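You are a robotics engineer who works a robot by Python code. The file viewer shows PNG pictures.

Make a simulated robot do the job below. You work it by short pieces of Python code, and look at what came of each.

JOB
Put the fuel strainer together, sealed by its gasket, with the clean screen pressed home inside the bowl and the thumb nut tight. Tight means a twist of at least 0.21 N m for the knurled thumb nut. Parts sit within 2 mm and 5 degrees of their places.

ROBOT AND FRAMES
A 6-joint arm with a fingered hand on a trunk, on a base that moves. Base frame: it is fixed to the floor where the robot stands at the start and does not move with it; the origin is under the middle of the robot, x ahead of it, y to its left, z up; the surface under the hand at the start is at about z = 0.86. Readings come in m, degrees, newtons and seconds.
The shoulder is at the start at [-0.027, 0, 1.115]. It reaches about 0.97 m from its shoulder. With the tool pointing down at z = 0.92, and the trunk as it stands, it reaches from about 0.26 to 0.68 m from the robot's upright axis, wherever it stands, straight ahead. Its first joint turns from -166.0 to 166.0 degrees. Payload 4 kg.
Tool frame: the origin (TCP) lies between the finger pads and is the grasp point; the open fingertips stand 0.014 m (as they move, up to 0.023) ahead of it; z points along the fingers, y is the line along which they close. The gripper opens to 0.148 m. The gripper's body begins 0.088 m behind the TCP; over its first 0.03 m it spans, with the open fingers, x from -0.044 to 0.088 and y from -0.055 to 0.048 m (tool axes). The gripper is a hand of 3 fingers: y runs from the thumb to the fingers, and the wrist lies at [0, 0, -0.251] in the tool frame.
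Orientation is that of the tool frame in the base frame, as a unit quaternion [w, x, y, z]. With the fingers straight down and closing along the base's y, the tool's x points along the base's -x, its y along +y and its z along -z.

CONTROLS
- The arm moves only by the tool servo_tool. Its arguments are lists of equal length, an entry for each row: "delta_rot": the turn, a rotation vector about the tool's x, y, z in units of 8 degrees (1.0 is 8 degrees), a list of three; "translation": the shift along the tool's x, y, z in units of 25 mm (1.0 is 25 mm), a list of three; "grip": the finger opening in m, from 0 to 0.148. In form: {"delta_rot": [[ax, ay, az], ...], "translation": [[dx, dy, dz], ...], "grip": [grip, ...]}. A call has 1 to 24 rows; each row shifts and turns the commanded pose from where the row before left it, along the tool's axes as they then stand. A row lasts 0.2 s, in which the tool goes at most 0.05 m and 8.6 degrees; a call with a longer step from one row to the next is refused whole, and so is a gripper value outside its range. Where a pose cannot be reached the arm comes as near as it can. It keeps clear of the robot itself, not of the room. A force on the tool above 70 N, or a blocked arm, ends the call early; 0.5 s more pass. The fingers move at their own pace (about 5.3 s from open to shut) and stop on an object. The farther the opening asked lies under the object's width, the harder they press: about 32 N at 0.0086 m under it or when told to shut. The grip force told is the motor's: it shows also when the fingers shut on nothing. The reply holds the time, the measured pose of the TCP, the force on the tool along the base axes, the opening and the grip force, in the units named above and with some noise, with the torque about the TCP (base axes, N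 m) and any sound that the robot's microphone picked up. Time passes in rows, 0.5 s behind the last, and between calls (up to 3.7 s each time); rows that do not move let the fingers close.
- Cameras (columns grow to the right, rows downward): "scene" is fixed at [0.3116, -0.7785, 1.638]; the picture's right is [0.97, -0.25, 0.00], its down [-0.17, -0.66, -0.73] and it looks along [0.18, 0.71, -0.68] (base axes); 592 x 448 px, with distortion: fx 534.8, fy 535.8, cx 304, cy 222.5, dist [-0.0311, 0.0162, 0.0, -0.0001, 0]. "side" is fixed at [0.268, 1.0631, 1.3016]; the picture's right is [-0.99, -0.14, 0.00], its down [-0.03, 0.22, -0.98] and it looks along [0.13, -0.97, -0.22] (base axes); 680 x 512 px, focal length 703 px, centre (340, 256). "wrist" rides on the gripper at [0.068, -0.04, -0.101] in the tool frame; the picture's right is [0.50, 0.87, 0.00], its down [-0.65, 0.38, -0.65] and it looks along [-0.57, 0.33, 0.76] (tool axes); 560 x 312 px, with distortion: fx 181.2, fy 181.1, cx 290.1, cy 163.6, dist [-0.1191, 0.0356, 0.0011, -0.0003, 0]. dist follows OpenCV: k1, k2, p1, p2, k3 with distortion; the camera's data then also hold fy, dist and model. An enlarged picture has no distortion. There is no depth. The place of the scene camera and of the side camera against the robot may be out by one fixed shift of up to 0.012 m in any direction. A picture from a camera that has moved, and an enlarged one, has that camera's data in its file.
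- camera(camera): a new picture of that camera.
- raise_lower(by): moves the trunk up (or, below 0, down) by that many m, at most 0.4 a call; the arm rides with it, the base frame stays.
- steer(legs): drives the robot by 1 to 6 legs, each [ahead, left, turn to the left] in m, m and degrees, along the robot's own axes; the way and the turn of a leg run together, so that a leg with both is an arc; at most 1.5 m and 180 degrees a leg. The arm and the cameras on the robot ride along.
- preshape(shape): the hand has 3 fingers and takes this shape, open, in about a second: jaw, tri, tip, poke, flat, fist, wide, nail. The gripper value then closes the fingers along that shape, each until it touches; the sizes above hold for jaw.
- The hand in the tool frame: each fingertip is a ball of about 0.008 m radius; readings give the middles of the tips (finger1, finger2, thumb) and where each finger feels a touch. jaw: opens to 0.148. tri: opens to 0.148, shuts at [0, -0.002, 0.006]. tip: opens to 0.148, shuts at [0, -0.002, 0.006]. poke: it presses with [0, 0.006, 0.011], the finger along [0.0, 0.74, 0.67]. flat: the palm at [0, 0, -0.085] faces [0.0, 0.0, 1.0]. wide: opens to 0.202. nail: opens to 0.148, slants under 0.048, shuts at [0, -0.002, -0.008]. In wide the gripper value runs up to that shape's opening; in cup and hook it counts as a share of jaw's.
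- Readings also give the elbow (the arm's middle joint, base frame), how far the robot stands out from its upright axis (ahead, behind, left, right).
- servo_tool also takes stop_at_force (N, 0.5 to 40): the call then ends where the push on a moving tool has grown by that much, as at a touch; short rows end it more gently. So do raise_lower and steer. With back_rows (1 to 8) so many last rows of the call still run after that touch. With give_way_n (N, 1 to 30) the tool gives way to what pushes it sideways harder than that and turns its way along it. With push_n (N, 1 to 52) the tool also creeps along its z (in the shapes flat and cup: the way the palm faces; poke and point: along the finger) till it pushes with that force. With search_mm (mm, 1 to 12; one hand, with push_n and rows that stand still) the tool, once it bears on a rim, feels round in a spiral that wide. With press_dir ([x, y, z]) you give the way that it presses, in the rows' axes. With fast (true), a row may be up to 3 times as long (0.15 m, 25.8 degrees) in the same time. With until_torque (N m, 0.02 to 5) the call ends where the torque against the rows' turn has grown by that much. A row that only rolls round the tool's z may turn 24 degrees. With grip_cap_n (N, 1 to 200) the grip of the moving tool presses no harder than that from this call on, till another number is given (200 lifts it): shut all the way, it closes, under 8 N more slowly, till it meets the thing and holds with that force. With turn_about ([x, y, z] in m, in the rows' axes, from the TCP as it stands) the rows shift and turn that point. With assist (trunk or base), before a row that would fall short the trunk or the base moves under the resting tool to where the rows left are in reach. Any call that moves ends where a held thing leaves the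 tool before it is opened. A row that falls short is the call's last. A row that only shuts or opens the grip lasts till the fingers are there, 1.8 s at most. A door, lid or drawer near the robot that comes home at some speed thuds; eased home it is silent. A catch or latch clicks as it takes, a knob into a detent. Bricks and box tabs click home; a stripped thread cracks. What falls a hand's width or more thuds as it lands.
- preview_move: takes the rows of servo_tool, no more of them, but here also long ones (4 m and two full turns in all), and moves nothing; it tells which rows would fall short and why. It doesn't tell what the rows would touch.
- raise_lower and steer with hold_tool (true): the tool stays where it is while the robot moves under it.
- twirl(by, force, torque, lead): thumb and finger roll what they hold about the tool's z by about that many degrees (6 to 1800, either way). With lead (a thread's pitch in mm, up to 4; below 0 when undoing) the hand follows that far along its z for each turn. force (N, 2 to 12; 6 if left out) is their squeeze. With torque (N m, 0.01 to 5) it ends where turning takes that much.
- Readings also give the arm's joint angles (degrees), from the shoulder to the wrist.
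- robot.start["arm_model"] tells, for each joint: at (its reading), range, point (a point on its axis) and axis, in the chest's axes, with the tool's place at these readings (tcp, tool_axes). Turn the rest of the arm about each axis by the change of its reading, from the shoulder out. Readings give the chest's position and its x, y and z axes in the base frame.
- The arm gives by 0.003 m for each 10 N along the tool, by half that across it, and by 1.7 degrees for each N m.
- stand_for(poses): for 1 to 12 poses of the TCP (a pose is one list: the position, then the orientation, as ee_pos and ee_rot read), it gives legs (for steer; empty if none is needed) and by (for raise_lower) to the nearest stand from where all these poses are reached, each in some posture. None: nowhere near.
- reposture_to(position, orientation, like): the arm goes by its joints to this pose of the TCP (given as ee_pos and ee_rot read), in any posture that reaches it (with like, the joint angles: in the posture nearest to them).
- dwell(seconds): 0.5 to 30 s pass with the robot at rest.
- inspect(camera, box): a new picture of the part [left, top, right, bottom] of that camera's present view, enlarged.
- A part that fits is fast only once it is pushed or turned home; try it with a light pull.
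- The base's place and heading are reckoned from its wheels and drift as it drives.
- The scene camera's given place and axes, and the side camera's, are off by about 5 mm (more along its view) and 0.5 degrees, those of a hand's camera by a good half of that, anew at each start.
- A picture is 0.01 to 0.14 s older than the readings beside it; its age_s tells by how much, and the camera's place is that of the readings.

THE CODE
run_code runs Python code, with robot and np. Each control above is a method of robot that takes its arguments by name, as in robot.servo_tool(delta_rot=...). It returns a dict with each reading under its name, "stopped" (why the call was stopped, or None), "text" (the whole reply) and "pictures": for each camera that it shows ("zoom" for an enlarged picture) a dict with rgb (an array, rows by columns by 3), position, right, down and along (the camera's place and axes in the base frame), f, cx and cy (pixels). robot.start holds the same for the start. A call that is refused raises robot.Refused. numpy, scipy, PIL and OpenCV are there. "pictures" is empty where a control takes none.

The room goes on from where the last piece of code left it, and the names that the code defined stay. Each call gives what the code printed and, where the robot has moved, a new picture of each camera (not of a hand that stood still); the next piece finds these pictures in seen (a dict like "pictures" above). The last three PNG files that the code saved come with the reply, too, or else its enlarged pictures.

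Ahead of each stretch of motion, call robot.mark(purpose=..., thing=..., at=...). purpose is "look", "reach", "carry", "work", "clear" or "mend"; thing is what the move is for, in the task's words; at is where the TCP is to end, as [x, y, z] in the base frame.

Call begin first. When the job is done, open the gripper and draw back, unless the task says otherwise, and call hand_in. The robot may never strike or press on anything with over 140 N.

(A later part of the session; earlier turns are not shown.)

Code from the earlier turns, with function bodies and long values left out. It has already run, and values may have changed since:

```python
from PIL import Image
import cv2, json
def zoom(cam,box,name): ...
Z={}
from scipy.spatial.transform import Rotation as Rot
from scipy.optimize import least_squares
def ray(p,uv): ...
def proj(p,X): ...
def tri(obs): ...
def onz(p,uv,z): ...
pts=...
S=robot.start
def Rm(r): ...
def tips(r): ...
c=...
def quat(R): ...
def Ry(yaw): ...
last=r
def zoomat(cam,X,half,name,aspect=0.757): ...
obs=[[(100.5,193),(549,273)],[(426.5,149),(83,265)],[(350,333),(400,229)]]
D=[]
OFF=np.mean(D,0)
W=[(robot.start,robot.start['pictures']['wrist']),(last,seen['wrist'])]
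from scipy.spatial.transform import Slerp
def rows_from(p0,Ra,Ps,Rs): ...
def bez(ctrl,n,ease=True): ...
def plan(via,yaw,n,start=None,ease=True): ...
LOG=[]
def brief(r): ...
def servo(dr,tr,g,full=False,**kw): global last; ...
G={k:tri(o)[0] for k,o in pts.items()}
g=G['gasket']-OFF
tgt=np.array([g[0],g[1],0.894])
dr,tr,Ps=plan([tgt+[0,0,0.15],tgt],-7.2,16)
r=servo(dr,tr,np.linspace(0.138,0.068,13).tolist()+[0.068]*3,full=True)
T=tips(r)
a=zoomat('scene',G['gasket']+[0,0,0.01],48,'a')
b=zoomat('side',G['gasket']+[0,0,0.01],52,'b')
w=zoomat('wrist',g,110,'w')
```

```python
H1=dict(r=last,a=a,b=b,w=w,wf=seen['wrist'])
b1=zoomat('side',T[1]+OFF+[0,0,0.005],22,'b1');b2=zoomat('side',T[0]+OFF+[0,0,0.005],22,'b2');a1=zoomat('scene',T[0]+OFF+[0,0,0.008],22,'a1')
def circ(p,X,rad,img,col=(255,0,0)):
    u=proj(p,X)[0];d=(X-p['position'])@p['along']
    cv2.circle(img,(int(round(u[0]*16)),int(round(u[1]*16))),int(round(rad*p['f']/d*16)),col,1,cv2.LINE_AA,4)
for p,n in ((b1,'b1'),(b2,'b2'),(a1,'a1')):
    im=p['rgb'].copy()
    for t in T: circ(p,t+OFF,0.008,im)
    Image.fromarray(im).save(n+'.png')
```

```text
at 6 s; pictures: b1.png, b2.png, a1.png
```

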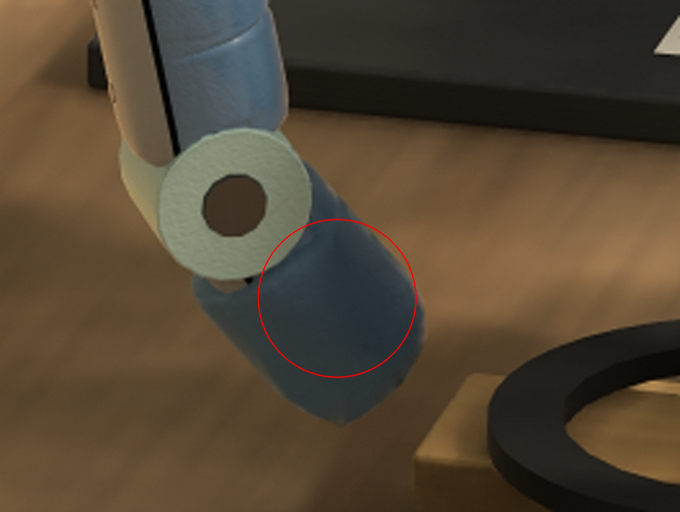

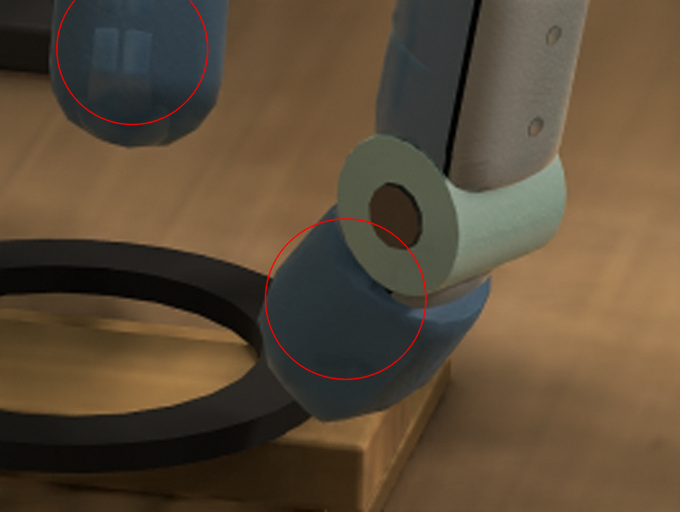

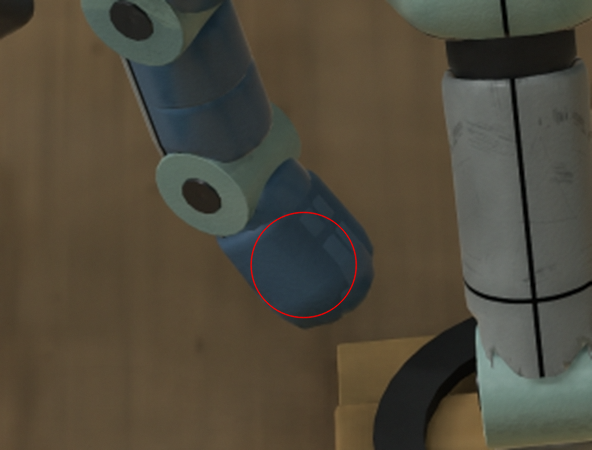

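```python
def blob(p,uv,rad):
    im=p['rgb'].astype(float)[...,1];u,v=int(round(uv[0])),int(round(uv[1]));R=int(rad*1.7)+1
    y0,x0=max(v-R,0),max(u-R,0);s=im[y0:v+R+1,x0:u+R+1]
    lo=np.median(im[v-2:v+3,u-2:u+3]);hi=np.percentile(s,80)
    m=(s<(lo+hi)/2).astype(np.uint8);n,l=cv2.connectedComponents(m,connectivity=4);k=l[v-y0,u-x0]
    if k==0: return np.array(uv,float)
    cs,_=cv2.findContours((l==k).astype(np.uint8),cv2.RETR_EXTERNAL,cv2.CHAIN_APPROX_NONE)
    M=cv2.moments(cv2.convexHull(cs[0]))
    if M['m00']==0: return np.array(uv,float)
    c=np.array([M['m10']/M['m00']+x0,M['m01']/M['m00']+y0])
    return c if np.linalg.norm(c-uv)<2.5 else np.array(uv,float)
# disc observations: (pose idx, cam, picture, finger, joint, uv)
POSES=[S,W[1][0],H1['r']];POST=[0,0,1]
DO=[]
def add(pi,cam,p,f,uvs,rad=10):
    for j,uv in enumerate(uvs): DO.append((pi,cam,p,f,j,blob(p,uv,rad)))
add(0,'scene',Z['sc_f'],0,[(116,114),(100,194)]);add(0,'scene',Z['sc_f'],1,[(460,75),(488,148)])
add(0,'side',Z['sd_f'],1,[(142,203),(102,322)],13);add(0,'side',Z['sd_f'],0,[(533,209),(568,332)],13)
add(1,'scene',Z['sc_f1'],0,[(126,91),(102,159)]);add(1,'scene',Z['sc_f1'],1,[(425,53),(437,113)])
add(1,'side',Z['sd_f1'],1,[(137,89),(101,197)],13);add(1,'side',Z['sd_f1'],0,[(488,93),(520,204)],13)
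add(2,'scene',H1['a'],0,[(109,60),(142,141)]);add(2,'scene',H1['a'],1,[(469,30),(456,112)])
add(2,'side',H1['b'],1,[(98,74),(125,204)],14);add(2,'side',H1['b'],0,[(510,112),(487,241)],14)
add(1,'wrist',W[1][1],2,[(153,138),(164,95)],7);add(1,'wrist',W[1][1],0,[(434,139),(419,96)],7)
add(2,'wrist',H1['wf'],2,[(160,138),(220,119)],7);add(2,'wrist',H1['wf'],0,[(415,139),(373,112)],7)
LO=[]  # landmarks
for k,o in {**pts,**c}.items():
    LO.append((k,None,'scene',o[0][0],np.array(o[0][1],float)));LO.append((k,None,'side',o[1][0],np.array(o[1][1],float)))
for k in c: print(k,proj(H1['w'],tri(c[k])[0]-OFF))
Image.fromarray(W[1][1]['rgb'][40:190,100:330]).resize((230*5,150*5),Image.BICUBIC).save('w1.png')
Image.fromarray(H1['w']['rgb'][0:260,140:420]).resize((280*3,260*3),Image.BICUBIC).save('w2.png')
```

```text
plate -x,-y [[237.815    2.3913]]
plate -x,+y [[418.4448 112.9584]]
plate +x,+y [[310.1323 240.131 ]]
ridge -x,+y [[368.8769  90.633 ]]
ridge -x,-y [[304.1704  51.297 ]]
ridge +x,+y [[263.6293 232.8541]]
ridge +x,-y [[208.3749 209.0293]]
at 6 s; pictures: w1.png, w2.png
```

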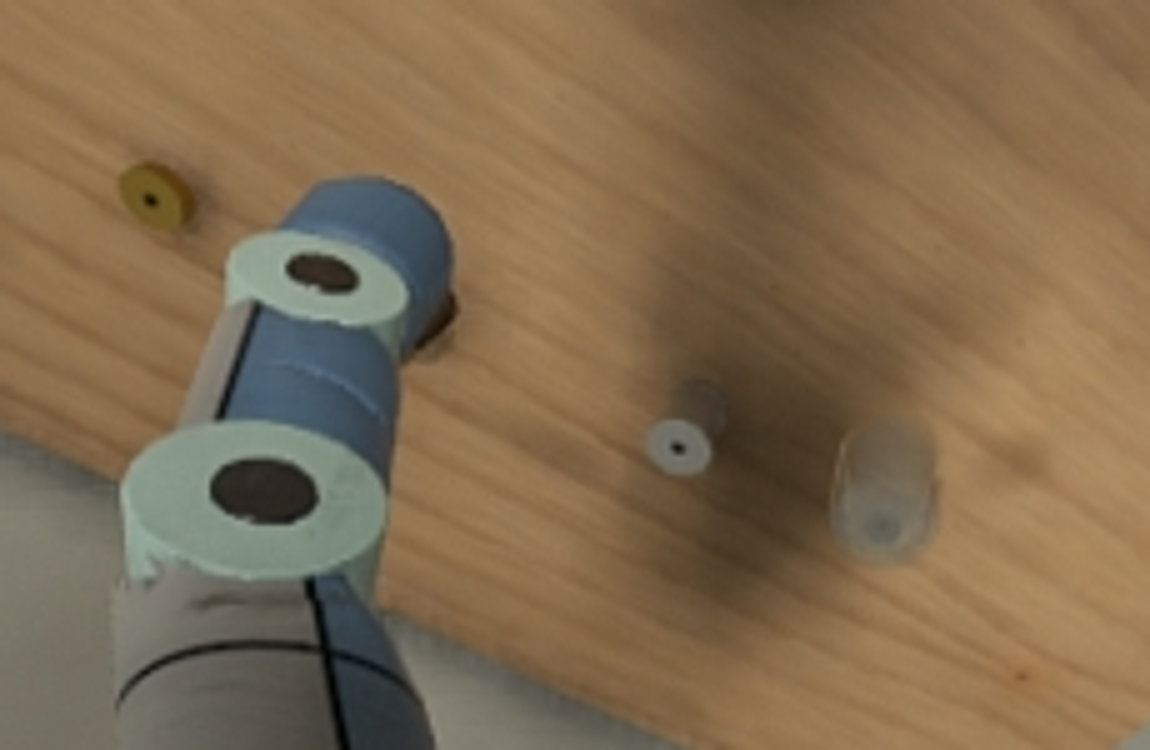

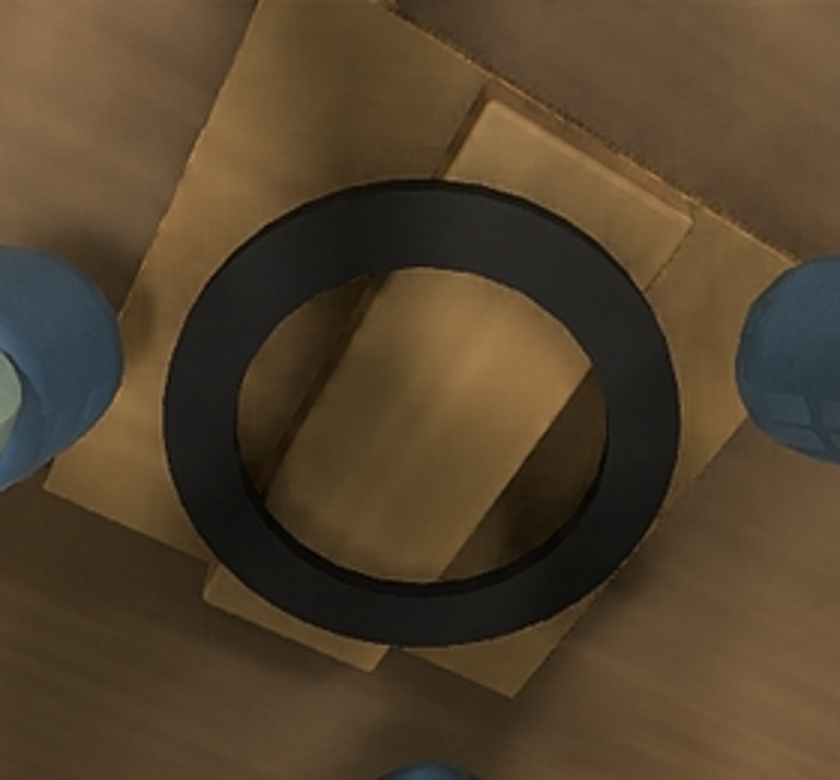

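```python
def up(uv,x0,y0,s): return np.array([(uv[0]+.5)/s-.5+x0,(uv[1]+.5)/s-.5+y0])
for k,uv in (('nut',(151,200)),('screen',(678,448)),('bowl',(882,526))): LO.append((k,1,'wrist',W[1][1],up(uv,100,40,5)))
for k,uv in (('ridge -x,-y',(491,97)),('ridge -x,+y',(691,222)),('ridge +x,+y',(371,672)),('ridge +x,-y',(203,598)),('plate +x,+y',(513,697))): LO.append((k,2,'wrist',H1['w'],up(uv,140,0,3)))
LO.append(('dirty',0,'wrist',Z['w0'],np.array([21.,281.])))
CAMI={'scene':0,'side':1,'wrist':2}
AZ=np.radians([30,150,270])
def corr(p,cam,CP,dp=None):
    q=dict(p);A=np.array([p['right'],p['down'],p['along']]).T
    U,_,Vt=np.linalg.svd(A);A=U@Vt
    c_=CP[CAMI[cam]]
    pos=p['position']+(A@c_[:3] if cam=='wrist' else c_[:3])
    A=A@Rot.from_rotvec(c_[3:]).as_matrix()
    if dp is not None:
        o,d=dp;Rd=Rot.from_rotvec(d[3:]).as_matrix();pos=o+d[:3]+Rd@(pos-o);A=Rd@A
    q['position']=pos;q['right'],q['down'],q['along']=A.T
    return q
def discs(Pt,Rt,geo,f,j,campos):
    e=np.array([np.cos(AZ[f]),np.sin(AZ[f]),0]);t=np.array([-e[1],e[0],0])
    rho,h,w_=geo
    c0=Pt+Rt@(rho*e+[0,0,h]);s=np.sign((campos-c0)@(Rt@t))
    return c0+Rt@t*s*w_
def BA(verbose=True):
    names=sorted({o[0] for o in LO});nP=len(POSES);nG=max(POST)+1
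    L0=np.array([tri([(o[3],o[4]) for o in LO if o[0]==k])[0]-[0,0,0.006] for k in names])
    g0=np.array([[[0.07,-0.04],[0.06,-0.01]]]*nG)
    def unpack(x):
        i=0;CP=x[:18].reshape(3,6);i=18;sh=x[i:i+3];i+=3;DP=x[i:i+6*nP].reshape(nP,6);i+=6*nP
        ge=g0+x[i:i+4*nG].reshape(nG,2,2);i+=4*nG;ww=0.009+x[i:i+2];i+=2;L=L0+x[i:].reshape(-1,3)
        return CP,sh,DP,ge,ww,dict(zip(names,L))
    def res(x,rep=False):
        CP,sh,DP,ge,ww,L=unpack(x);out=[]
        def cam_(p,cam,pi): return corr(p,cam,CP,(np.array(POSES[pi]['ee_pos']),DP[pi]) if cam=='wrist' else None)
        for pi,cam,p,f,j,uv in DO:
            q=cam_(p,cam,pi);Pt=np.array(POSES[pi]['ee_pos'])+DP[pi,:3];Rt=Rot.from_rotvec(DP[pi,3:]).as_matrix()@Rm(POSES[pi])
            X=discs(Pt,Rt,(*ge[POST[pi],j],ww[j]),f,j,q['position'])
            e=(proj(q,X)[0]-uv)*((X-q['position'])@q['along'])/q['f'];out+=list(e/0.0003)
            if rep and np.abs(e).max()>0.0005: print('disc',pi,cam,f,j,e*1e3)
        for k,pi,cam,p,uv in LO:
            q=cam_(p,cam,pi);X=L[k];m=((X-q['position'])@q['along'])/q['f']
            e=(proj(q,X)[0]-uv)*m;out+=list(e/max(0.0003,0.4*m))
            if rep and np.abs(e).max()>0.0005: print(k,pi,cam,e*1e3)
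        for i in (0,1): out+=list((CP[i,:3]-sh)/0.005)+list(CP[i,3:]/0.007)
        out+=list(sh/0.007)+list(CP[2,:3]/0.003)+list(CP[2,3:]/0.005)
        out+=list(DP[0]/[0.004,0.004,0.0005,0.001,0.001,0.005])
        for d in DP[1:]: out+=list(d/[0.0004,0.0004,0.0004,0.0015,0.0015,0.0015])
        out+=[(L['screen'][2]-L['dirty'][2])/0.0003]
        for k,(z,s) in ZPRI.items(): out.append((L[k][2]-z)/s)
        return np.array(out)
    n=18+3+6*nP+4*nG+2+3*len(names)
    sol=least_squares(res,np.zeros(n),x_scale=0.001)
    if verbose: res(sol.x,True);print('cost',sol.cost,len(sol.fun))
    return unpack(sol.x)
ZPRI={}
CP,sh,DP,ge,ww,L=BA()
print(CP,DP,ge,ww,sep='\n')
for k in L: print(k,L[k])
```

```text
disc 2 scene 0 0 [-0.5526 -0.4498]
disc 2 scene 0 1 [ 0.9342 -0.1776]
disc 2 scene 1 0 [ 0.3138 -0.7933]
disc 2 scene 1 1 [-0.9129 -0.2744]
disc 2 side 1 1 [1.0866 0.2697]
disc 2 side 0 1 [-0.8736  0.0193]
disc 1 wrist 2 0 [-1.704   0.1655]
disc 1 wrist 2 1 [-0.7891  0.7097]
disc 1 wrist 0 0 [-1.5565 -0.2368]
disc 1 wrist 0 1 [-1.2878 -0.2788]
disc 2 wrist 2 0 [3.2942 0.7777]
disc 2 wrist 2 1 [-1.9991 -2.7314]
disc 2 wrist 0 0 [1.9655 0.1323]
disc 2 wrist 0 1 [0.6238 1.0525]
nut 1 wrist [-0.6879  0.4065]
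bowl 1 wrist [0.2885 1.179 ]
cost 252.1986675490578 178
[[-0.0002 -0.0019 -0.0078 -0.0007 -0.0017  0.0041]
 [ 0.0039 -0.0054 -0.0102  0.001   0.0019 -0.0053]
 [-0.0004  0.0028  0.003   0.0009 -0.0103  0.0003]]
[[ 0.0019 -0.0004 -0.0002  0.0001 -0.0001 -0.0044]
 [ 0.0001  0.0003  0.0001 -0.0007 -0.001   0.0003]
 [-0.0001 -0.0003  0.      0.0024  0.0005 -0.0002]]
[[[ 0.0665 -0.046 ]
  [ 0.0781 -0.0141]]

 [[ 0.062  -0.0432]
  [ 0.0538 -0.01  ]]]
[0.0094 0.0084]
bowl [ 0.6917 -0.005   0.9211]
dirty [ 0.7203 -0.2479  0.9032]
gasket [0.3741 0.0144 0.8732]
nut [ 0.7238 -0.3689  0.8734]
plate +x,+y [0.4118 0.0438 0.8619]
plate -x,+y [0.345  0.0528 0.8621]
plate -x,-y [ 0.3364 -0.0147  0.8624]
ridge +x,+y [0.409  0.0219 0.8697]
ridge +x,-y [ 0.4059 -0.0015  0.8697]
ridge -x,+y [0.3423 0.0299 0.87  ]
ridge -x,-y [0.3393 0.0068 0.8699]
rimc [ 0.4127 -0.1621  0.9404]
screen [ 0.71   -0.1069  0.9031]
studtop [ 0.4129 -0.1619  1.0098]
at 6 s; pictures: none, as the robot has not moved
```

```python
DO=[o for o in DO if o[3]!=2]
CP,sh,DP,ge,ww,L=BA()
print(CP,DP,ge,ww,sep='\n')
for k in L: print(k,L[k])
print([np.linalg.norm(g_[1]-g_[0]) for g_ in ge],np.linalg.norm(ge[0,1]-[0.0821,0.0064]),np.linalg.norm(ge[1,1]-[0.042,0.006]))
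for p,n,cam in ((H1['b'],'b1','side'),(H1['w'],'b2','wrist'),(H1['a'],'a1','scene')):
    im=p['rgb'].copy()
    for t in T: circ(corr(p,cam,CP),t,0.008,im)
    Image.fromarray(im).save(n+'.png')
```

```text
disc 1 wrist 0 0 [-0.6649  0.7431]
disc 1 wrist 0 1 [-0.6463 -0.066 ]
disc 2 wrist 0 0 [ 0.6355 -0.0303]
nut 1 wrist [-0.8094  0.6474]
bowl 1 wrist [-0.0534  1.7499]
cost 31.441822694419603 170
[[-0.0016 -0.0061 -0.0034  0.     -0.001   0.0033]
 [ 0.0006  0.0013 -0.002  -0.0038 -0.0001 -0.0033]
 [ 0.0015  0.0032  0.0032 -0.0017 -0.0121 -0.0001]]
[[ 0.0014 -0.0009 -0.0001  0.0001 -0.0004 -0.0022]
 [ 0.0004  0.0002 -0.0002 -0.0012 -0.0023  0.0001]
 [-0.0004 -0.0002  0.0003  0.0004  0.0009 -0.0004]]
[[[ 0.0671 -0.0491]
  [ 0.0786 -0.017 ]]

 [[ 0.0619 -0.0435]
  [ 0.0552 -0.0101]]]
[0.0091 0.0083]
bowl [ 0.6937 -0.0037  0.9218]
dirty [ 0.7229 -0.2476  0.9029]
gasket [0.374  0.0157 0.8731]
nut [ 0.7267 -0.3693  0.8722]
plate +x,+y [0.4119 0.0456 0.862 ]
plate -x,+y [0.3446 0.0542 0.862 ]
plate -x,-y [ 0.336  -0.0135  0.8621]
ridge +x,+y [0.4091 0.0236 0.8698]
ridge +x,-y [0.406  0.0002 0.8697]
ridge -x,+y [0.342  0.0317 0.87  ]
ridge -x,-y [0.339  0.0085 0.8698]
rimc [ 0.4129 -0.1615  0.9402]
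screen [ 0.7123 -0.1059  0.903 ]
studtop [ 0.4129 -0.1614  1.0103]
[np.float64(0.03408121598636064), np.float64(0.034151372547118704)] 0.023643571696392467 0.020766427360247412
at 6 s; pictures: b1.png, b2.png, a1.png
```

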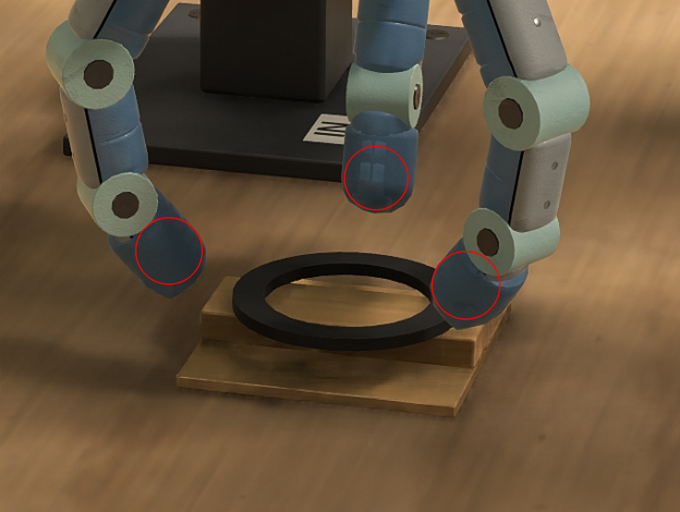

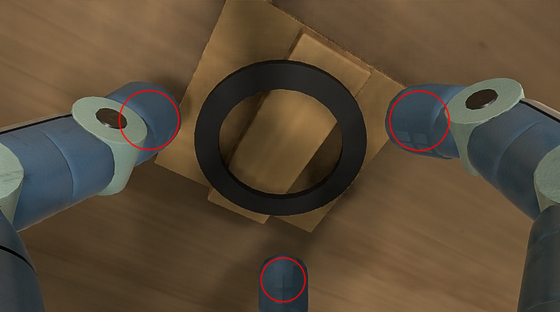

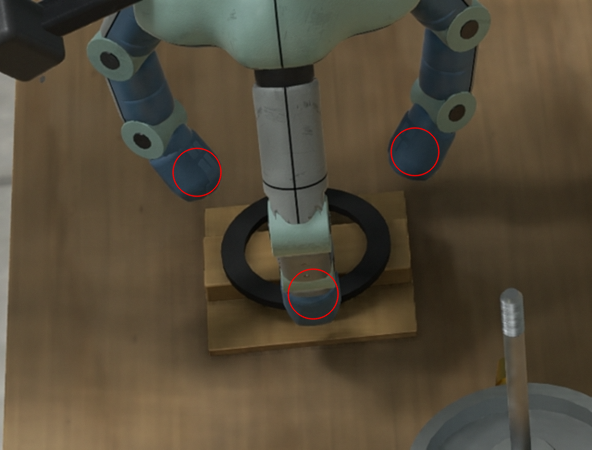

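```python
import inspect as _i
TIPG={0:(0.0821,0.0064),1:(0.042,0.006)}
def BA(verbose=True,sp=0.0015,sr=0.003):
    names=sorted({o[0] for o in LO});nP=len(POSES);nG=max(POST)+1
    L0=np.array([tri([(o[3],o[4]) for o in LO if o[0]==k])[0]-[0,0,0.006] for k in names])
    g0=np.array([[[0.07,-0.04],[0.06,-0.01]]]*nG)
    def unpack(x):
        i=0;CP=x[:18].reshape(3,6);i=18;sh=x[i:i+3];i+=3;DP=x[i:i+6*nP].reshape(nP,6);i+=6*nP
        ge=g0+x[i:i+4*nG].reshape(nG,2,2);i+=4*nG;ww=0.009+x[i:i+2];i+=2;L=L0+x[i:].reshape(-1,3)
        return CP,sh,DP,ge,ww,dict(zip(names,L))
    def res(x,rep=False):
        CP,sh,DP,ge,ww,L=unpack(x);out=[]
        def cam_(p,cam,pi): return corr(p,cam,CP,(np.array(POSES[pi]['ee_pos']),DP[pi]) if cam=='wrist' else None)
        for pi,cam,p,f,j,uv in DO:
            q=cam_(p,cam,pi);Pt=np.array(POSES[pi]['ee_pos'])+DP[pi,:3];Rt=Rot.from_rotvec(DP[pi,3:]).as_matrix()@Rm(POSES[pi])
            X=discs(Pt,Rt,(*ge[POST[pi],j],ww[j]),f,j,q['position'])
            e=(proj(q,X)[0]-uv)*((X-q['position'])@q['along'])/q['f'];out+=list(e/0.0003)
            if rep and np.abs(e).max()>0.0005: print('disc',pi,cam,f,j,e*1e3)
        for k,pi,cam,p,uv in LO:
            q=cam_(p,cam,pi);X=L[k];m=((X-q['position'])@q['along'])/q['f']
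            e=(proj(q,X)[0]-uv)*m;out+=list(e/max(0.0003,0.4*m))
            if rep and np.abs(e).max()>0.0005: print(k,pi,cam,e*1e3)
        for i in (0,1): out+=list((CP[i,:3]-sh)/0.005)+list(CP[i,3:]/0.007)
        out+=list(sh/0.007)+list(CP[2,:3]/0.003)+list(CP[2,3:]/0.005)
        out+=list((DP[0]-DP[1])/[0.004,0.004,0.0003,0.001,0.001,0.005])
        for d in DP[1:]: out+=list(d/[sp,sp,sp,sr,sr,sr])
        out+=[(L['screen'][2]-L['dirty'][2])/0.0003]
        l3=np.array([np.linalg.norm(ge[i,1]-TIPG[i]) for i in range(nG)]);out+=list((l3-l3.mean())/0.0003)
        for k,(z,s) in ZPRI.items(): out.append((L[k][2]-z)/s)
        return np.array(out)
    n=18+3+6*nP+4*nG+2+3*len(names)
    sol=least_squares(res,np.zeros(n),x_scale=0.001)
    if verbose: res(sol.x,True);print('cost',sol.cost,len(sol.fun))
    return unpack(sol.x)
CP,sh,DP,ge,ww,L=BA()
print(CP,DP,ge,ww,sep='\n')
for k in L: print(k,L[k])
print([np.linalg.norm(ge[i,1]-TIPG[i]) for i in range(2)])
Pt=np.array(last['ee_pos'])+DP[2,:3];Rt=Rot.from_rotvec(DP[2,3:]).as_matrix()@Rm(last)
Tt=Pt+np.array(last['fingertips'])@Rt.T
print('gasket rel TCP',L['gasket']-Pt)
for p,n,cam in ((b1,'b1','side'),(H1['w'],'b2','wrist'),(H1['b'],'a1','side')):
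    im=p['rgb'].copy()
    for t in Tt: circ(corr(p,cam,CP,(np.array(last['ee_pos']),DP[2]) if cam=='wrist' else None),t,0.008,im)
    Image.fromarray(im).save(n+'.png')
```

```text
disc 1 wrist 0 0 [-0.6489  0.6892]
disc 1 wrist 0 1 [-0.661  -0.0273]
disc 2 wrist 0 0 [ 0.5965 -0.1447]
disc 2 wrist 0 1 [ 0.5155 -0.0936]
nut 1 wrist [-1.194   0.7824]
bowl 1 wrist [-0.0782  1.7002]
cost 31.91197389842475 172
[[-0.0006 -0.0069 -0.0104 -0.0002 -0.002   0.0021]
 [-0.0008  0.0021 -0.0109 -0.0024 -0.0013 -0.0039]
 [ 0.001  -0.0018  0.0087 -0.0008 -0.0099 -0.    ]]
[[ 0.0013 -0.0004  0.     -0.0014 -0.0029 -0.0031]
 [ 0.0006  0.0004 -0.     -0.0019 -0.0035 -0.0002]
 [-0.0006 -0.0003  0.0004  0.0008  0.0016 -0.0006]]
[[[ 0.0671 -0.0413]
  [ 0.0787 -0.0092]]

 [[ 0.0619 -0.0356]
  [ 0.0552 -0.0021]]]
[0.0091 0.0083]
bowl [ 0.6938 -0.0034  0.914 ]
dirty [ 0.7234 -0.2477  0.8954]
gasket [0.3739 0.0155 0.8653]
nut [ 0.7273 -0.3694  0.8648]
plate +x,+y [0.4119 0.0455 0.8541]
plate -x,+y [0.3444 0.054  0.8542]
plate -x,-y [ 0.336  -0.0139  0.8543]
ridge +x,+y [0.4091 0.0234 0.862 ]
ridge +x,-y [ 0.406  -0.0001  0.8619]
ridge -x,+y [0.3418 0.0314 0.8622]
ridge -x,-y [0.3389 0.0082 0.862 ]
rimc [ 0.4131 -0.1619  0.9327]
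screen [ 0.7126 -0.1058  0.8955]
studtop [ 0.4131 -0.1618  1.0027]
[np.float64(0.015931926694754284), np.float64(0.015552871616590982)]
gasket rel TCP [-0.0021 -0.0027 -0.0303]
at 6 s; pictures: b1.png, b2.png, a1.png
```

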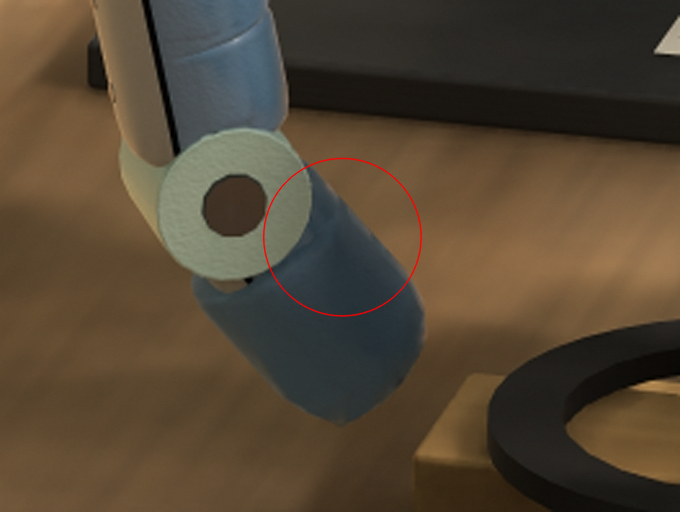

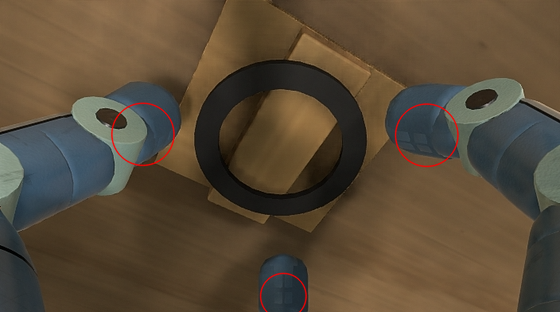

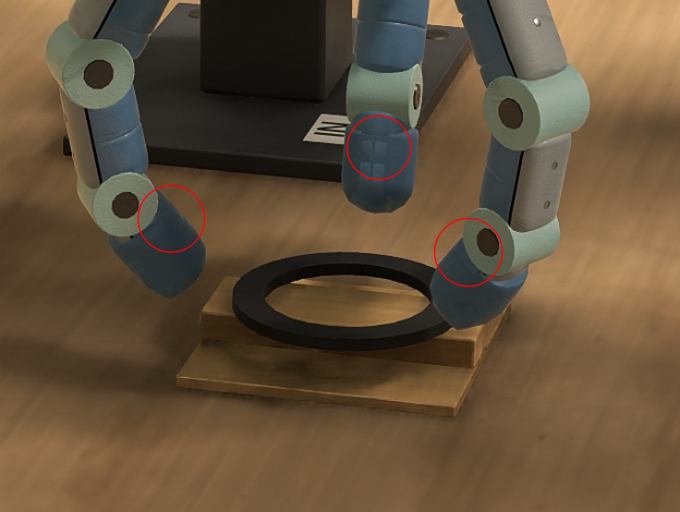

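```python
TIPG_=TIPG
src_ok=True
def BA(verbose=True,sp=0.0007,sr=0.002):
    names=sorted({o[0] for o in LO});nP=len(POSES);nG=max(POST)+1
    L0=np.array([tri([(o[3],o[4]) for o in LO if o[0]==k])[0]-[0,0,0.006] for k in names])
    g0=np.array([[[0.07,-0.04],[0.06,-0.01]]]*nG)
    def unpack(x):
        i=0;CP=x[:18].reshape(3,6);i=18;sh=x[i:i+3];i+=3;DP=x[i:i+6*nP].reshape(nP,6);i+=6*nP
        ge=g0+x[i:i+4*nG].reshape(nG,2,2);i+=4*nG;ww=0.009+x[i:i+2];i+=2;L=L0+x[i:].reshape(-1,3)
        return CP,sh,DP,ge,ww,dict(zip(names,L))
    def res(x,rep=False):
        CP,sh,DP,ge,ww,L=unpack(x);out=[]
        def cam_(p,cam,pi): return corr(p,cam,CP,(np.array(POSES[pi]['ee_pos']),DP[pi]) if cam=='wrist' else None)
        for pi,cam,p,f,j,uv in DO:
            q=cam_(p,cam,pi);Pt=np.array(POSES[pi]['ee_pos'])+DP[pi,:3];Rt=Rot.from_rotvec(DP[pi,3:]).as_matrix()@Rm(POSES[pi])
            X=discs(Pt,Rt,(*ge[POST[pi],j],ww[j]),f,j,q['position'])
            e=(proj(q,X)[0]-uv)*((X-q['position'])@q['along'])/q['f'];out+=list(e/0.0003)
            if rep and np.abs(e).max()>0.0005: print('disc',pi,cam,f,j,e*1e3)
        for k,pi,cam,p,uv in LO:
            q=cam_(p,cam,pi);X=L[k];m=((X-q['position'])@q['along'])/q['f']
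            e=(proj(q,X)[0]-uv)*m;out+=list(e/max(0.0003,0.4*m))
            if rep and np.abs(e).max()>0.0005: print(k,pi,cam,e*1e3)
        for i in (0,1): out+=list((CP[i,:3]-sh)/0.005)+list(CP[i,3:]/0.007)
        out+=list(sh/0.007)+list(CP[2,:3]/0.003)+list(CP[2,3:]/0.005)
        out+=list((DP[0]-DP[1])/[0.004,0.004,0.0003,0.001,0.001,0.005])
        for d in DP[1:]: out+=list(d/[sp,sp,sp,sr,sr,sr])
        out+=[(L['screen'][2]-L['dirty'][2])/0.0003]+list((ge-g0).ravel()/0.1)
        for k,(z,s) in ZPRI.items(): out.append((L[k][2]-z)/s)
        return np.array(out)
    n=18+3+6*nP+4*nG+2+3*len(names)
    sol=least_squares(res,np.zeros(n),x_scale=0.001)
    if verbose: res(sol.x,True);print('cost',sol.cost,len(sol.fun))
    return unpack(sol.x)
ZPRI={'gasket':(0.8735,0.0005)}
CP,sh,DP,ge,ww,L=BA(False)
print(L['gasket'],DP[2])
tgt=L['gasket']-DP[2,:3]+[0.0005,0.004,0];tgt[2]=0.8805
robot.mark(purpose='reach',thing='gasket',at=tgt.tolist())
dr,tr,Ps=plan([tgt],-7.2,4)
r=servo(dr,tr,0.068,stop_at_force=4)
print(tgt)
def three(X,hs=48,hd=52,hw=110):
    global a,b,w
    a=zoomat('scene',X+OFF,hs,'a');b=zoomat('side',X+OFF,hd,'b');w=zoomat('wrist',X,hw,'w')
    return dict(a=a,b=b,w=w,r=last)
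if r['stopped'] is None and abs(r['ee_pos'][2]-tgt[2])<0.0012:
    r=servo([[0,0,0]]*3,[[0,0,0]]*3,0.045,grip_cap_n=5,full=True)
three(L['gasket']+[0,0,0.008]);
```

```text
[0.374  0.0156 0.8735] [-0.0004 -0.0002  0.0005  0.0005  0.001  -0.0005]
pos [0.3753, 0.0185, 0.8784] yaw -7.0 zaxis [ 0.0019 -0.0021 -1.    ] F [-0.5, -0.1, 0.7] T [0.01, -0.01, -0.01] grip 0.0677 0.1 stopped None
[0.3749 0.0199 0.8805]
at 7 s; pictures: scene, wrist, side, a.png, b.png, w.png
```

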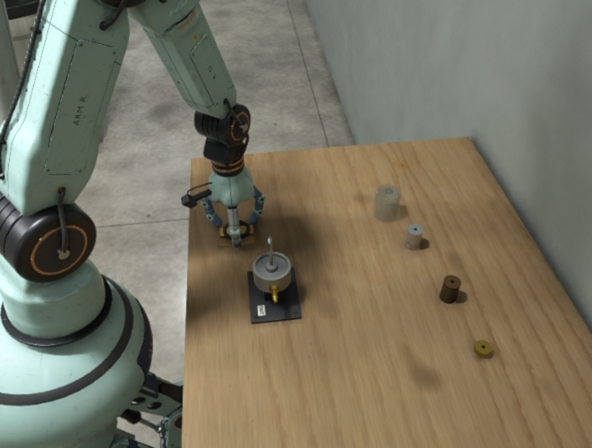

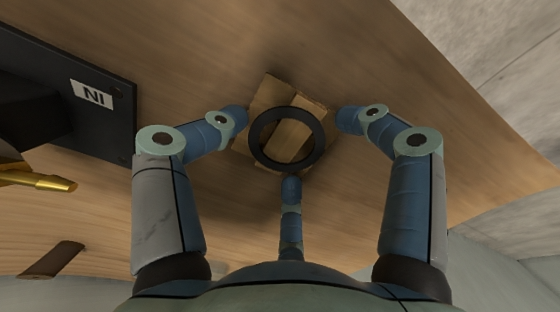

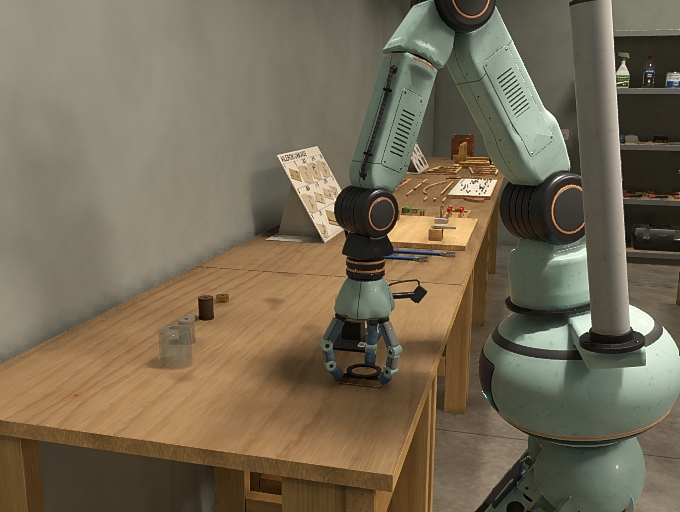

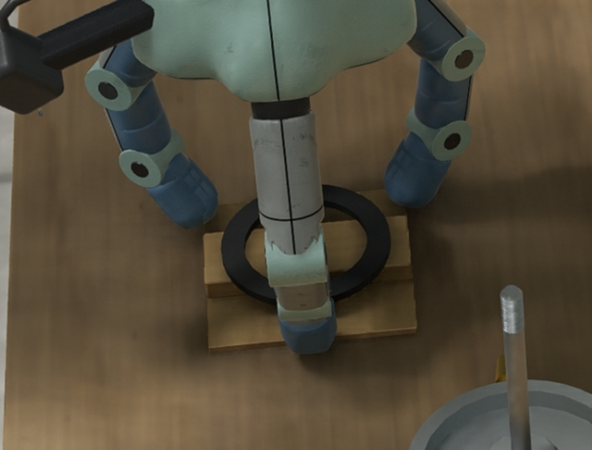

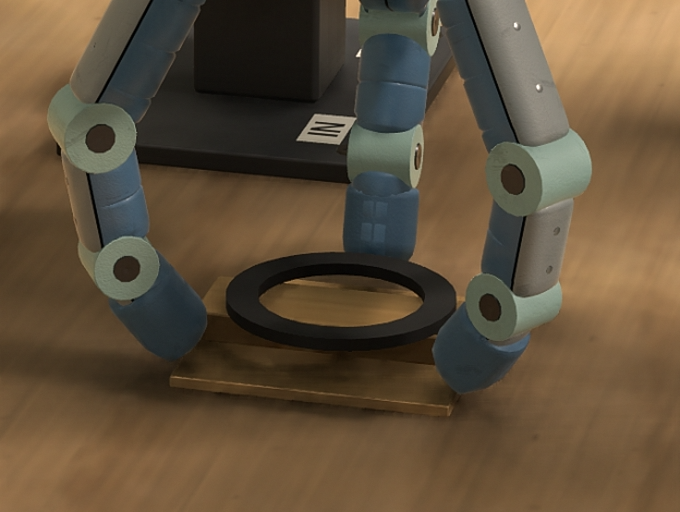

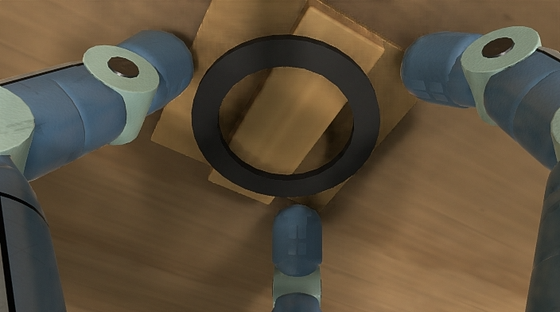

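```python
def blob2(p,uv,rad):
    im=p['rgb'].astype(float)[...,1];u,v=int(round(uv[0])),int(round(uv[1]));R=int(rad*1.8)+1
    if min(u,v)<R or v+R>=im.shape[0] or u+R>=im.shape[1]: return None
    y0,x0=v-R,u-R;s=im[y0:v+R+1,x0:u+R+1]
    lo=np.median(im[v-2:v+3,u-2:u+3]);hi=np.percentile(s,80)
    if hi-lo<15: return None
    m=(s<(lo+hi)/2).astype(np.uint8);n,l=cv2.connectedComponents(m,connectivity=4);k=l[R,R]
    if k==0: return None
    mm=(l==k)
    if mm[0].any() or mm[-1].any() or mm[:,0].any() or mm[:,-1].any(): return None
    cs,_=cv2.findContours(mm.astype(np.uint8),cv2.RETR_EXTERNAL,cv2.CHAIN_APPROX_NONE)
    M=cv2.moments(cv2.convexHull(cs[0]))
    return np.array([M['m10']/M['m00']+x0,M['m01']/M['m00']+y0])
def handpos(a,b,r,geo):
    Pt=np.array(r['ee_pos']);Rt=Rm(r);ob=[]
    for cam,p in (('scene',a),('side',b)):
        q=corr(p,cam,CP)
        for f in (0,1):
            for j in (0,1):
                X=discs(Pt,Rt,(*geo[j],ww[j]),f,j,q['position']);m=((X-q['position'])@q['along'])/q['f']
                uv=blob2(p,proj(q,X)[0],0.0036/m)
                if uv is not None: ob.append((q,X,uv,m))
    s=least_squares(lambda d:np.concatenate([(proj(q,X+d)[0]-uv)*m*1e3 for q,X,uv,m in ob]),np.zeros(3),x_scale=1e-3)
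    return Pt+s.x,len(ob),np.abs(s.fun).max()
print(handpos(H1['a'],H1['b'],H1['r'],ge[1]),H1['r']['ee_pos'])
print(handpos(a,b,last,ge[1]),last['ee_pos'])
print(robot.camera(camera='wrist')['text'])
print([robot.camera(camera='wrist')['pictures']['wrist']['position'] for i in range(4)])
print(last['text'])
```

```text
(array([0.3763, 0.0182, 0.8957]), 8, np.float64(0.3088121476199893)) [0.3766, 0.0185, 0.8952]
(array([0.374 , 0.02  , 0.8805]), 7, np.float64(0.4035887818562058)) [0.3753, 0.0185, 0.8784]
taken
[array([ 0.3002, -0.0115,  0.9804]), array([ 0.3002, -0.0115,  0.9804]), array([ 0.3002, -0.0115,  0.9804]), array([ 0.3002, -0.0115,  0.9804])]
time: 7.0
ee_pos: [0.3753, 0.0185, 0.8784]
ee_rot: [0.001, 0.061, 0.998, -0.001]
contact_force: [-0.5, -0.1, 0.7]
ft_torque: [0.01, -0.01, -0.01]
grip_width: 0.0677
grasp_force: 0.1
shape: jaw
fingertips: [[0.0363, 0.0211, 0.0063], [-0.0366, 0.0206, 0.0057], [0.0002, -0.0423, 0.0063]]
joint angles: [-32.9, 17.2, 0.0, 135.8, -13.0, 20.6, -38.3]
elbow: [0.2567, -0.0834, 1.4401]
joints allow a turn about the tool's z of: [210.0, -130.0]
trunk travel left (down, up): [-0.265, 0.051]
robot x, y, heading: [0.1153, -0.1627, -0.2]
stands out: [0.335, 0.284, 0.357, 0.26]
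chest position: [0.0546, -0.1629, 1.1187]
chest axes: [[0.9899, -0.0017, -0.1417], [0.0018, 1.0, 0.0], [0.1417, -0.0003, 0.9899]]
at 7 s; pictures: none, as the robot has not moved
```

```python
CUR=np.array([0.374,0.020,0.8805])
r=servo([[0,0,0]]*2,[[0,0,0]]*2,0.045,grip_cap_n=5,full=True)
three(L['gasket']+[0,0,0.008]);
```

```text
time: 8.6
ee_pos: [0.3756, 0.0186, 0.8784]
ee_rot: [0.001, 0.061, 0.998, -0.001]
contact_force: [0.0, 0.5, 1.4]
mean force: [-0.13, 0.14, 0.04]
ft_torque: [-0.02, -0.02, -0.02]
grip_width: 0.0498
grasp_force: 4.9
shape: jaw
fingertips: [[0.0279, 0.0161, 0.0051], [-0.0293, 0.0166, 0.0068], [0.0005, -0.0311, 0.0048]]
touch: [[0.0231, 0.0142, 0.0055], [-0.0226, 0.0142, 0.0062], [-0.0019, -0.0269, 0.0058]]
joint angles: [-32.9, 17.2, 0.0, 135.8, -13.0, 20.6, -38.3]
elbow: [0.2567, -0.0834, 1.4401]
joints allow a turn about the tool's z of: [210.0, -130.0]
trunk travel left (down, up): [-0.265, 0.051]
robot x, y, heading: [0.1153, -0.1627, -0.2]
stands out: [0.331, 0.284, 0.357, 0.26]
chest position: [0.0547, -0.1629, 1.1187]
chest axes: [[0.9899, -0.0018, -0.1418], [0.0018, 1.0, 0.0], [0.1418, -0.0002, 0.9899]]
at 9 s; pictures: scene, wrist, side, a.png, b.png, w.png
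```

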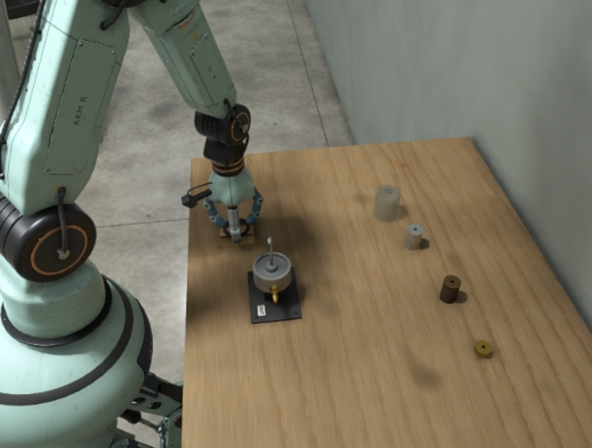

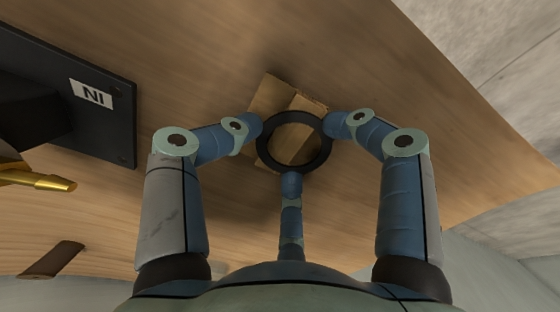

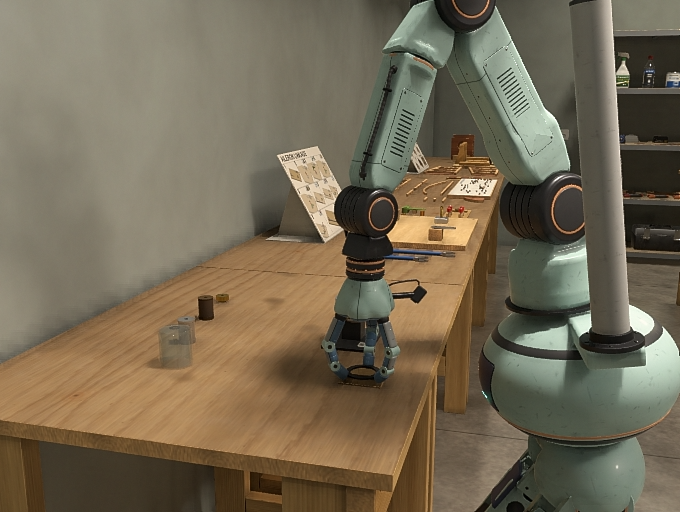

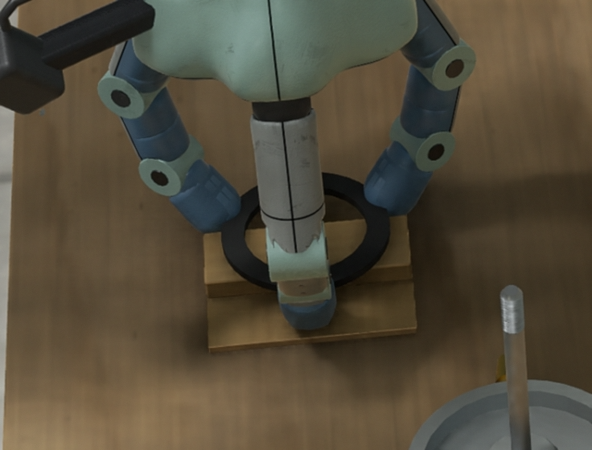

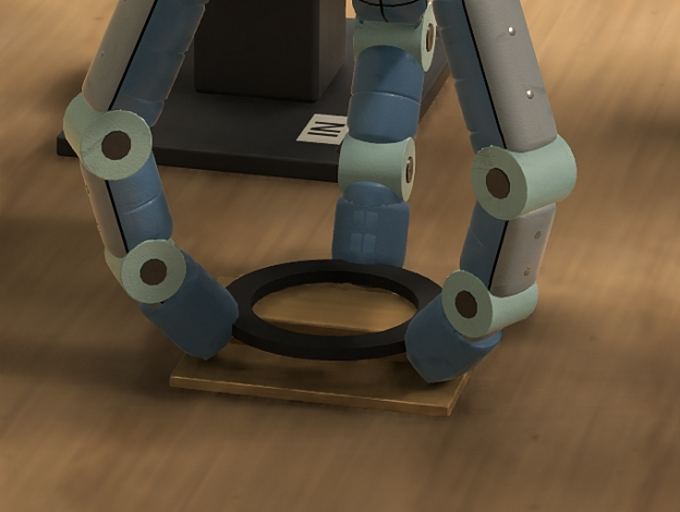

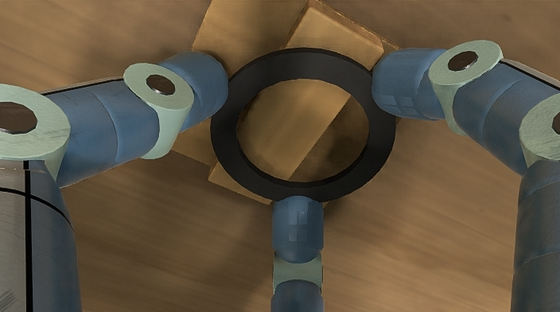

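```python
from scipy.interpolate import BSpline
def path(ctrl,n,ease=True):
    ctrl=np.array(ctrl,float);m=len(ctrl);k=min(2,m-1)
    t=np.r_[np.zeros(k),np.linspace(0,1,m-k+1),np.ones(k)]
    C=BSpline(t,ctrl,k)(np.linspace(0,1,600))
    s=np.r_[0,np.cumsum(np.linalg.norm(np.diff(C,axis=0),axis=1))]
    u=np.arange(1,n+1)/n
    if ease: u=u*u*(3-2*u)
    if s[-1]<1e-9: return np.repeat(ctrl[:1],n,0),u
    return np.array([np.interp(u*s[-1],s,C[:,i]) for i in range(3)]).T,u
def go(via,yaw,n,g,ease=True,dry=False,rot=(0,1),**kw):
    global CUR
    Ra=Rm(last);Ps,u=path([CUR]+list(via),n,ease)
    Rb=Ra if yaw is None else (Ry(yaw) if np.isscalar(yaw) else yaw)
    ur=np.clip((np.arange(1,n+1)/n-rot[0])/(rot[1]-rot[0]),0,1)
    Rs=Slerp([0,1],Rot.from_matrix([Ra,Rb]))(ur).as_matrix()
    dr,tr=rows_from(CUR,Ra,Ps,Rs)
    if dry: print(Ps);return
    r=servo(dr,tr,g,**kw)
    CUR=Ps[-1].copy() if r['stopped'] is None else np.array(r['ee_pos'])
    return r
HX=L['rimc'].copy();print(HX)
def over(z,d=(0,0)): return np.array([HX[0]+d[0],HX[1]+d[1],z])
via=[CUR+[0,0,0.10],[0.39,-0.05,1.055],over(1.06),over(1.0),over(0.963)]
go(via,None,20,0.045,dry=True)
robot.mark(purpose='carry',thing='gasket',at=over(0.955).tolist())
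r=go(via,-7,20,0.045,full=True)
H2=three(HX+[0,0,0.008],hs=38,hd=40,hw=80)
```

```text
[ 0.413  -0.1617  0.9407]
[[ 0.374   0.02    0.8833]
 [ 0.374   0.0199  0.8913]
 [ 0.3741  0.0195  0.904 ]
 [ 0.3744  0.0184  0.9207]
 [ 0.3749  0.016   0.9408]
 [ 0.3759  0.0116  0.9634]
 [ 0.3777  0.0038  0.9876]
 [ 0.3807 -0.0094  1.0111]
 [ 0.3852 -0.0292  1.0307]
 [ 0.3905 -0.0534  1.0455]
 [ 0.3962 -0.0803  1.0543]
 [ 0.4019 -0.1078  1.0576]
 [ 0.4074 -0.1344  1.0561]
 [ 0.412  -0.1564  1.0453]
 [ 0.413  -0.1617  1.0235]
 [ 0.413  -0.1617  1.0032]
 [ 0.413  -0.1617  0.9865]
 [ 0.413  -0.1617  0.9738]
 [ 0.413  -0.1617  0.9658]
 [ 0.413  -0.1617  0.963 ]]
time: 12.9
ee_pos: [0.4125, -0.1639, 0.9612]
ee_rot: [0.001, 0.062, 0.998, 0.003]
contact_force: [0.7, 0.9, 0.0]
ft_torque: [-0.02, -0.01, 0.03]
grip_width: 0.0495
grasp_force: 4.9
shape: jaw
fingertips: [[0.0275, 0.0168, 0.0059], [-0.0293, 0.0166, 0.0068], [-0.0003, -0.0313, 0.0064]]
touch: [[0.0217, 0.0153, 0.0061], [-0.0225, 0.0144, 0.0058], [-0.0027, -0.0257, 0.0057]]
joint angles: [0.0, 1.9, 0.0, 136.0, 0.5, 33.8, -83.4]
elbow: [0.1871, -0.1619, 1.4778]
joints allow a turn about the tool's z of: [250.0, -90.0]
trunk travel left (down, up): [-0.265, 0.051]
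robot x, y, heading: [0.1153, -0.1627, -0.2]
stands out: [0.369, 0.284, 0.357, 0.26]
chest position: [0.0547, -0.1629, 1.1187]
chest axes: [[0.9899, -0.0018, -0.1418], [0.0018, 1.0, 0.0], [0.1418, -0.0002, 0.9899]]
at 13 s; pictures: scene, wrist, side, a.png, b.png, w.png
```

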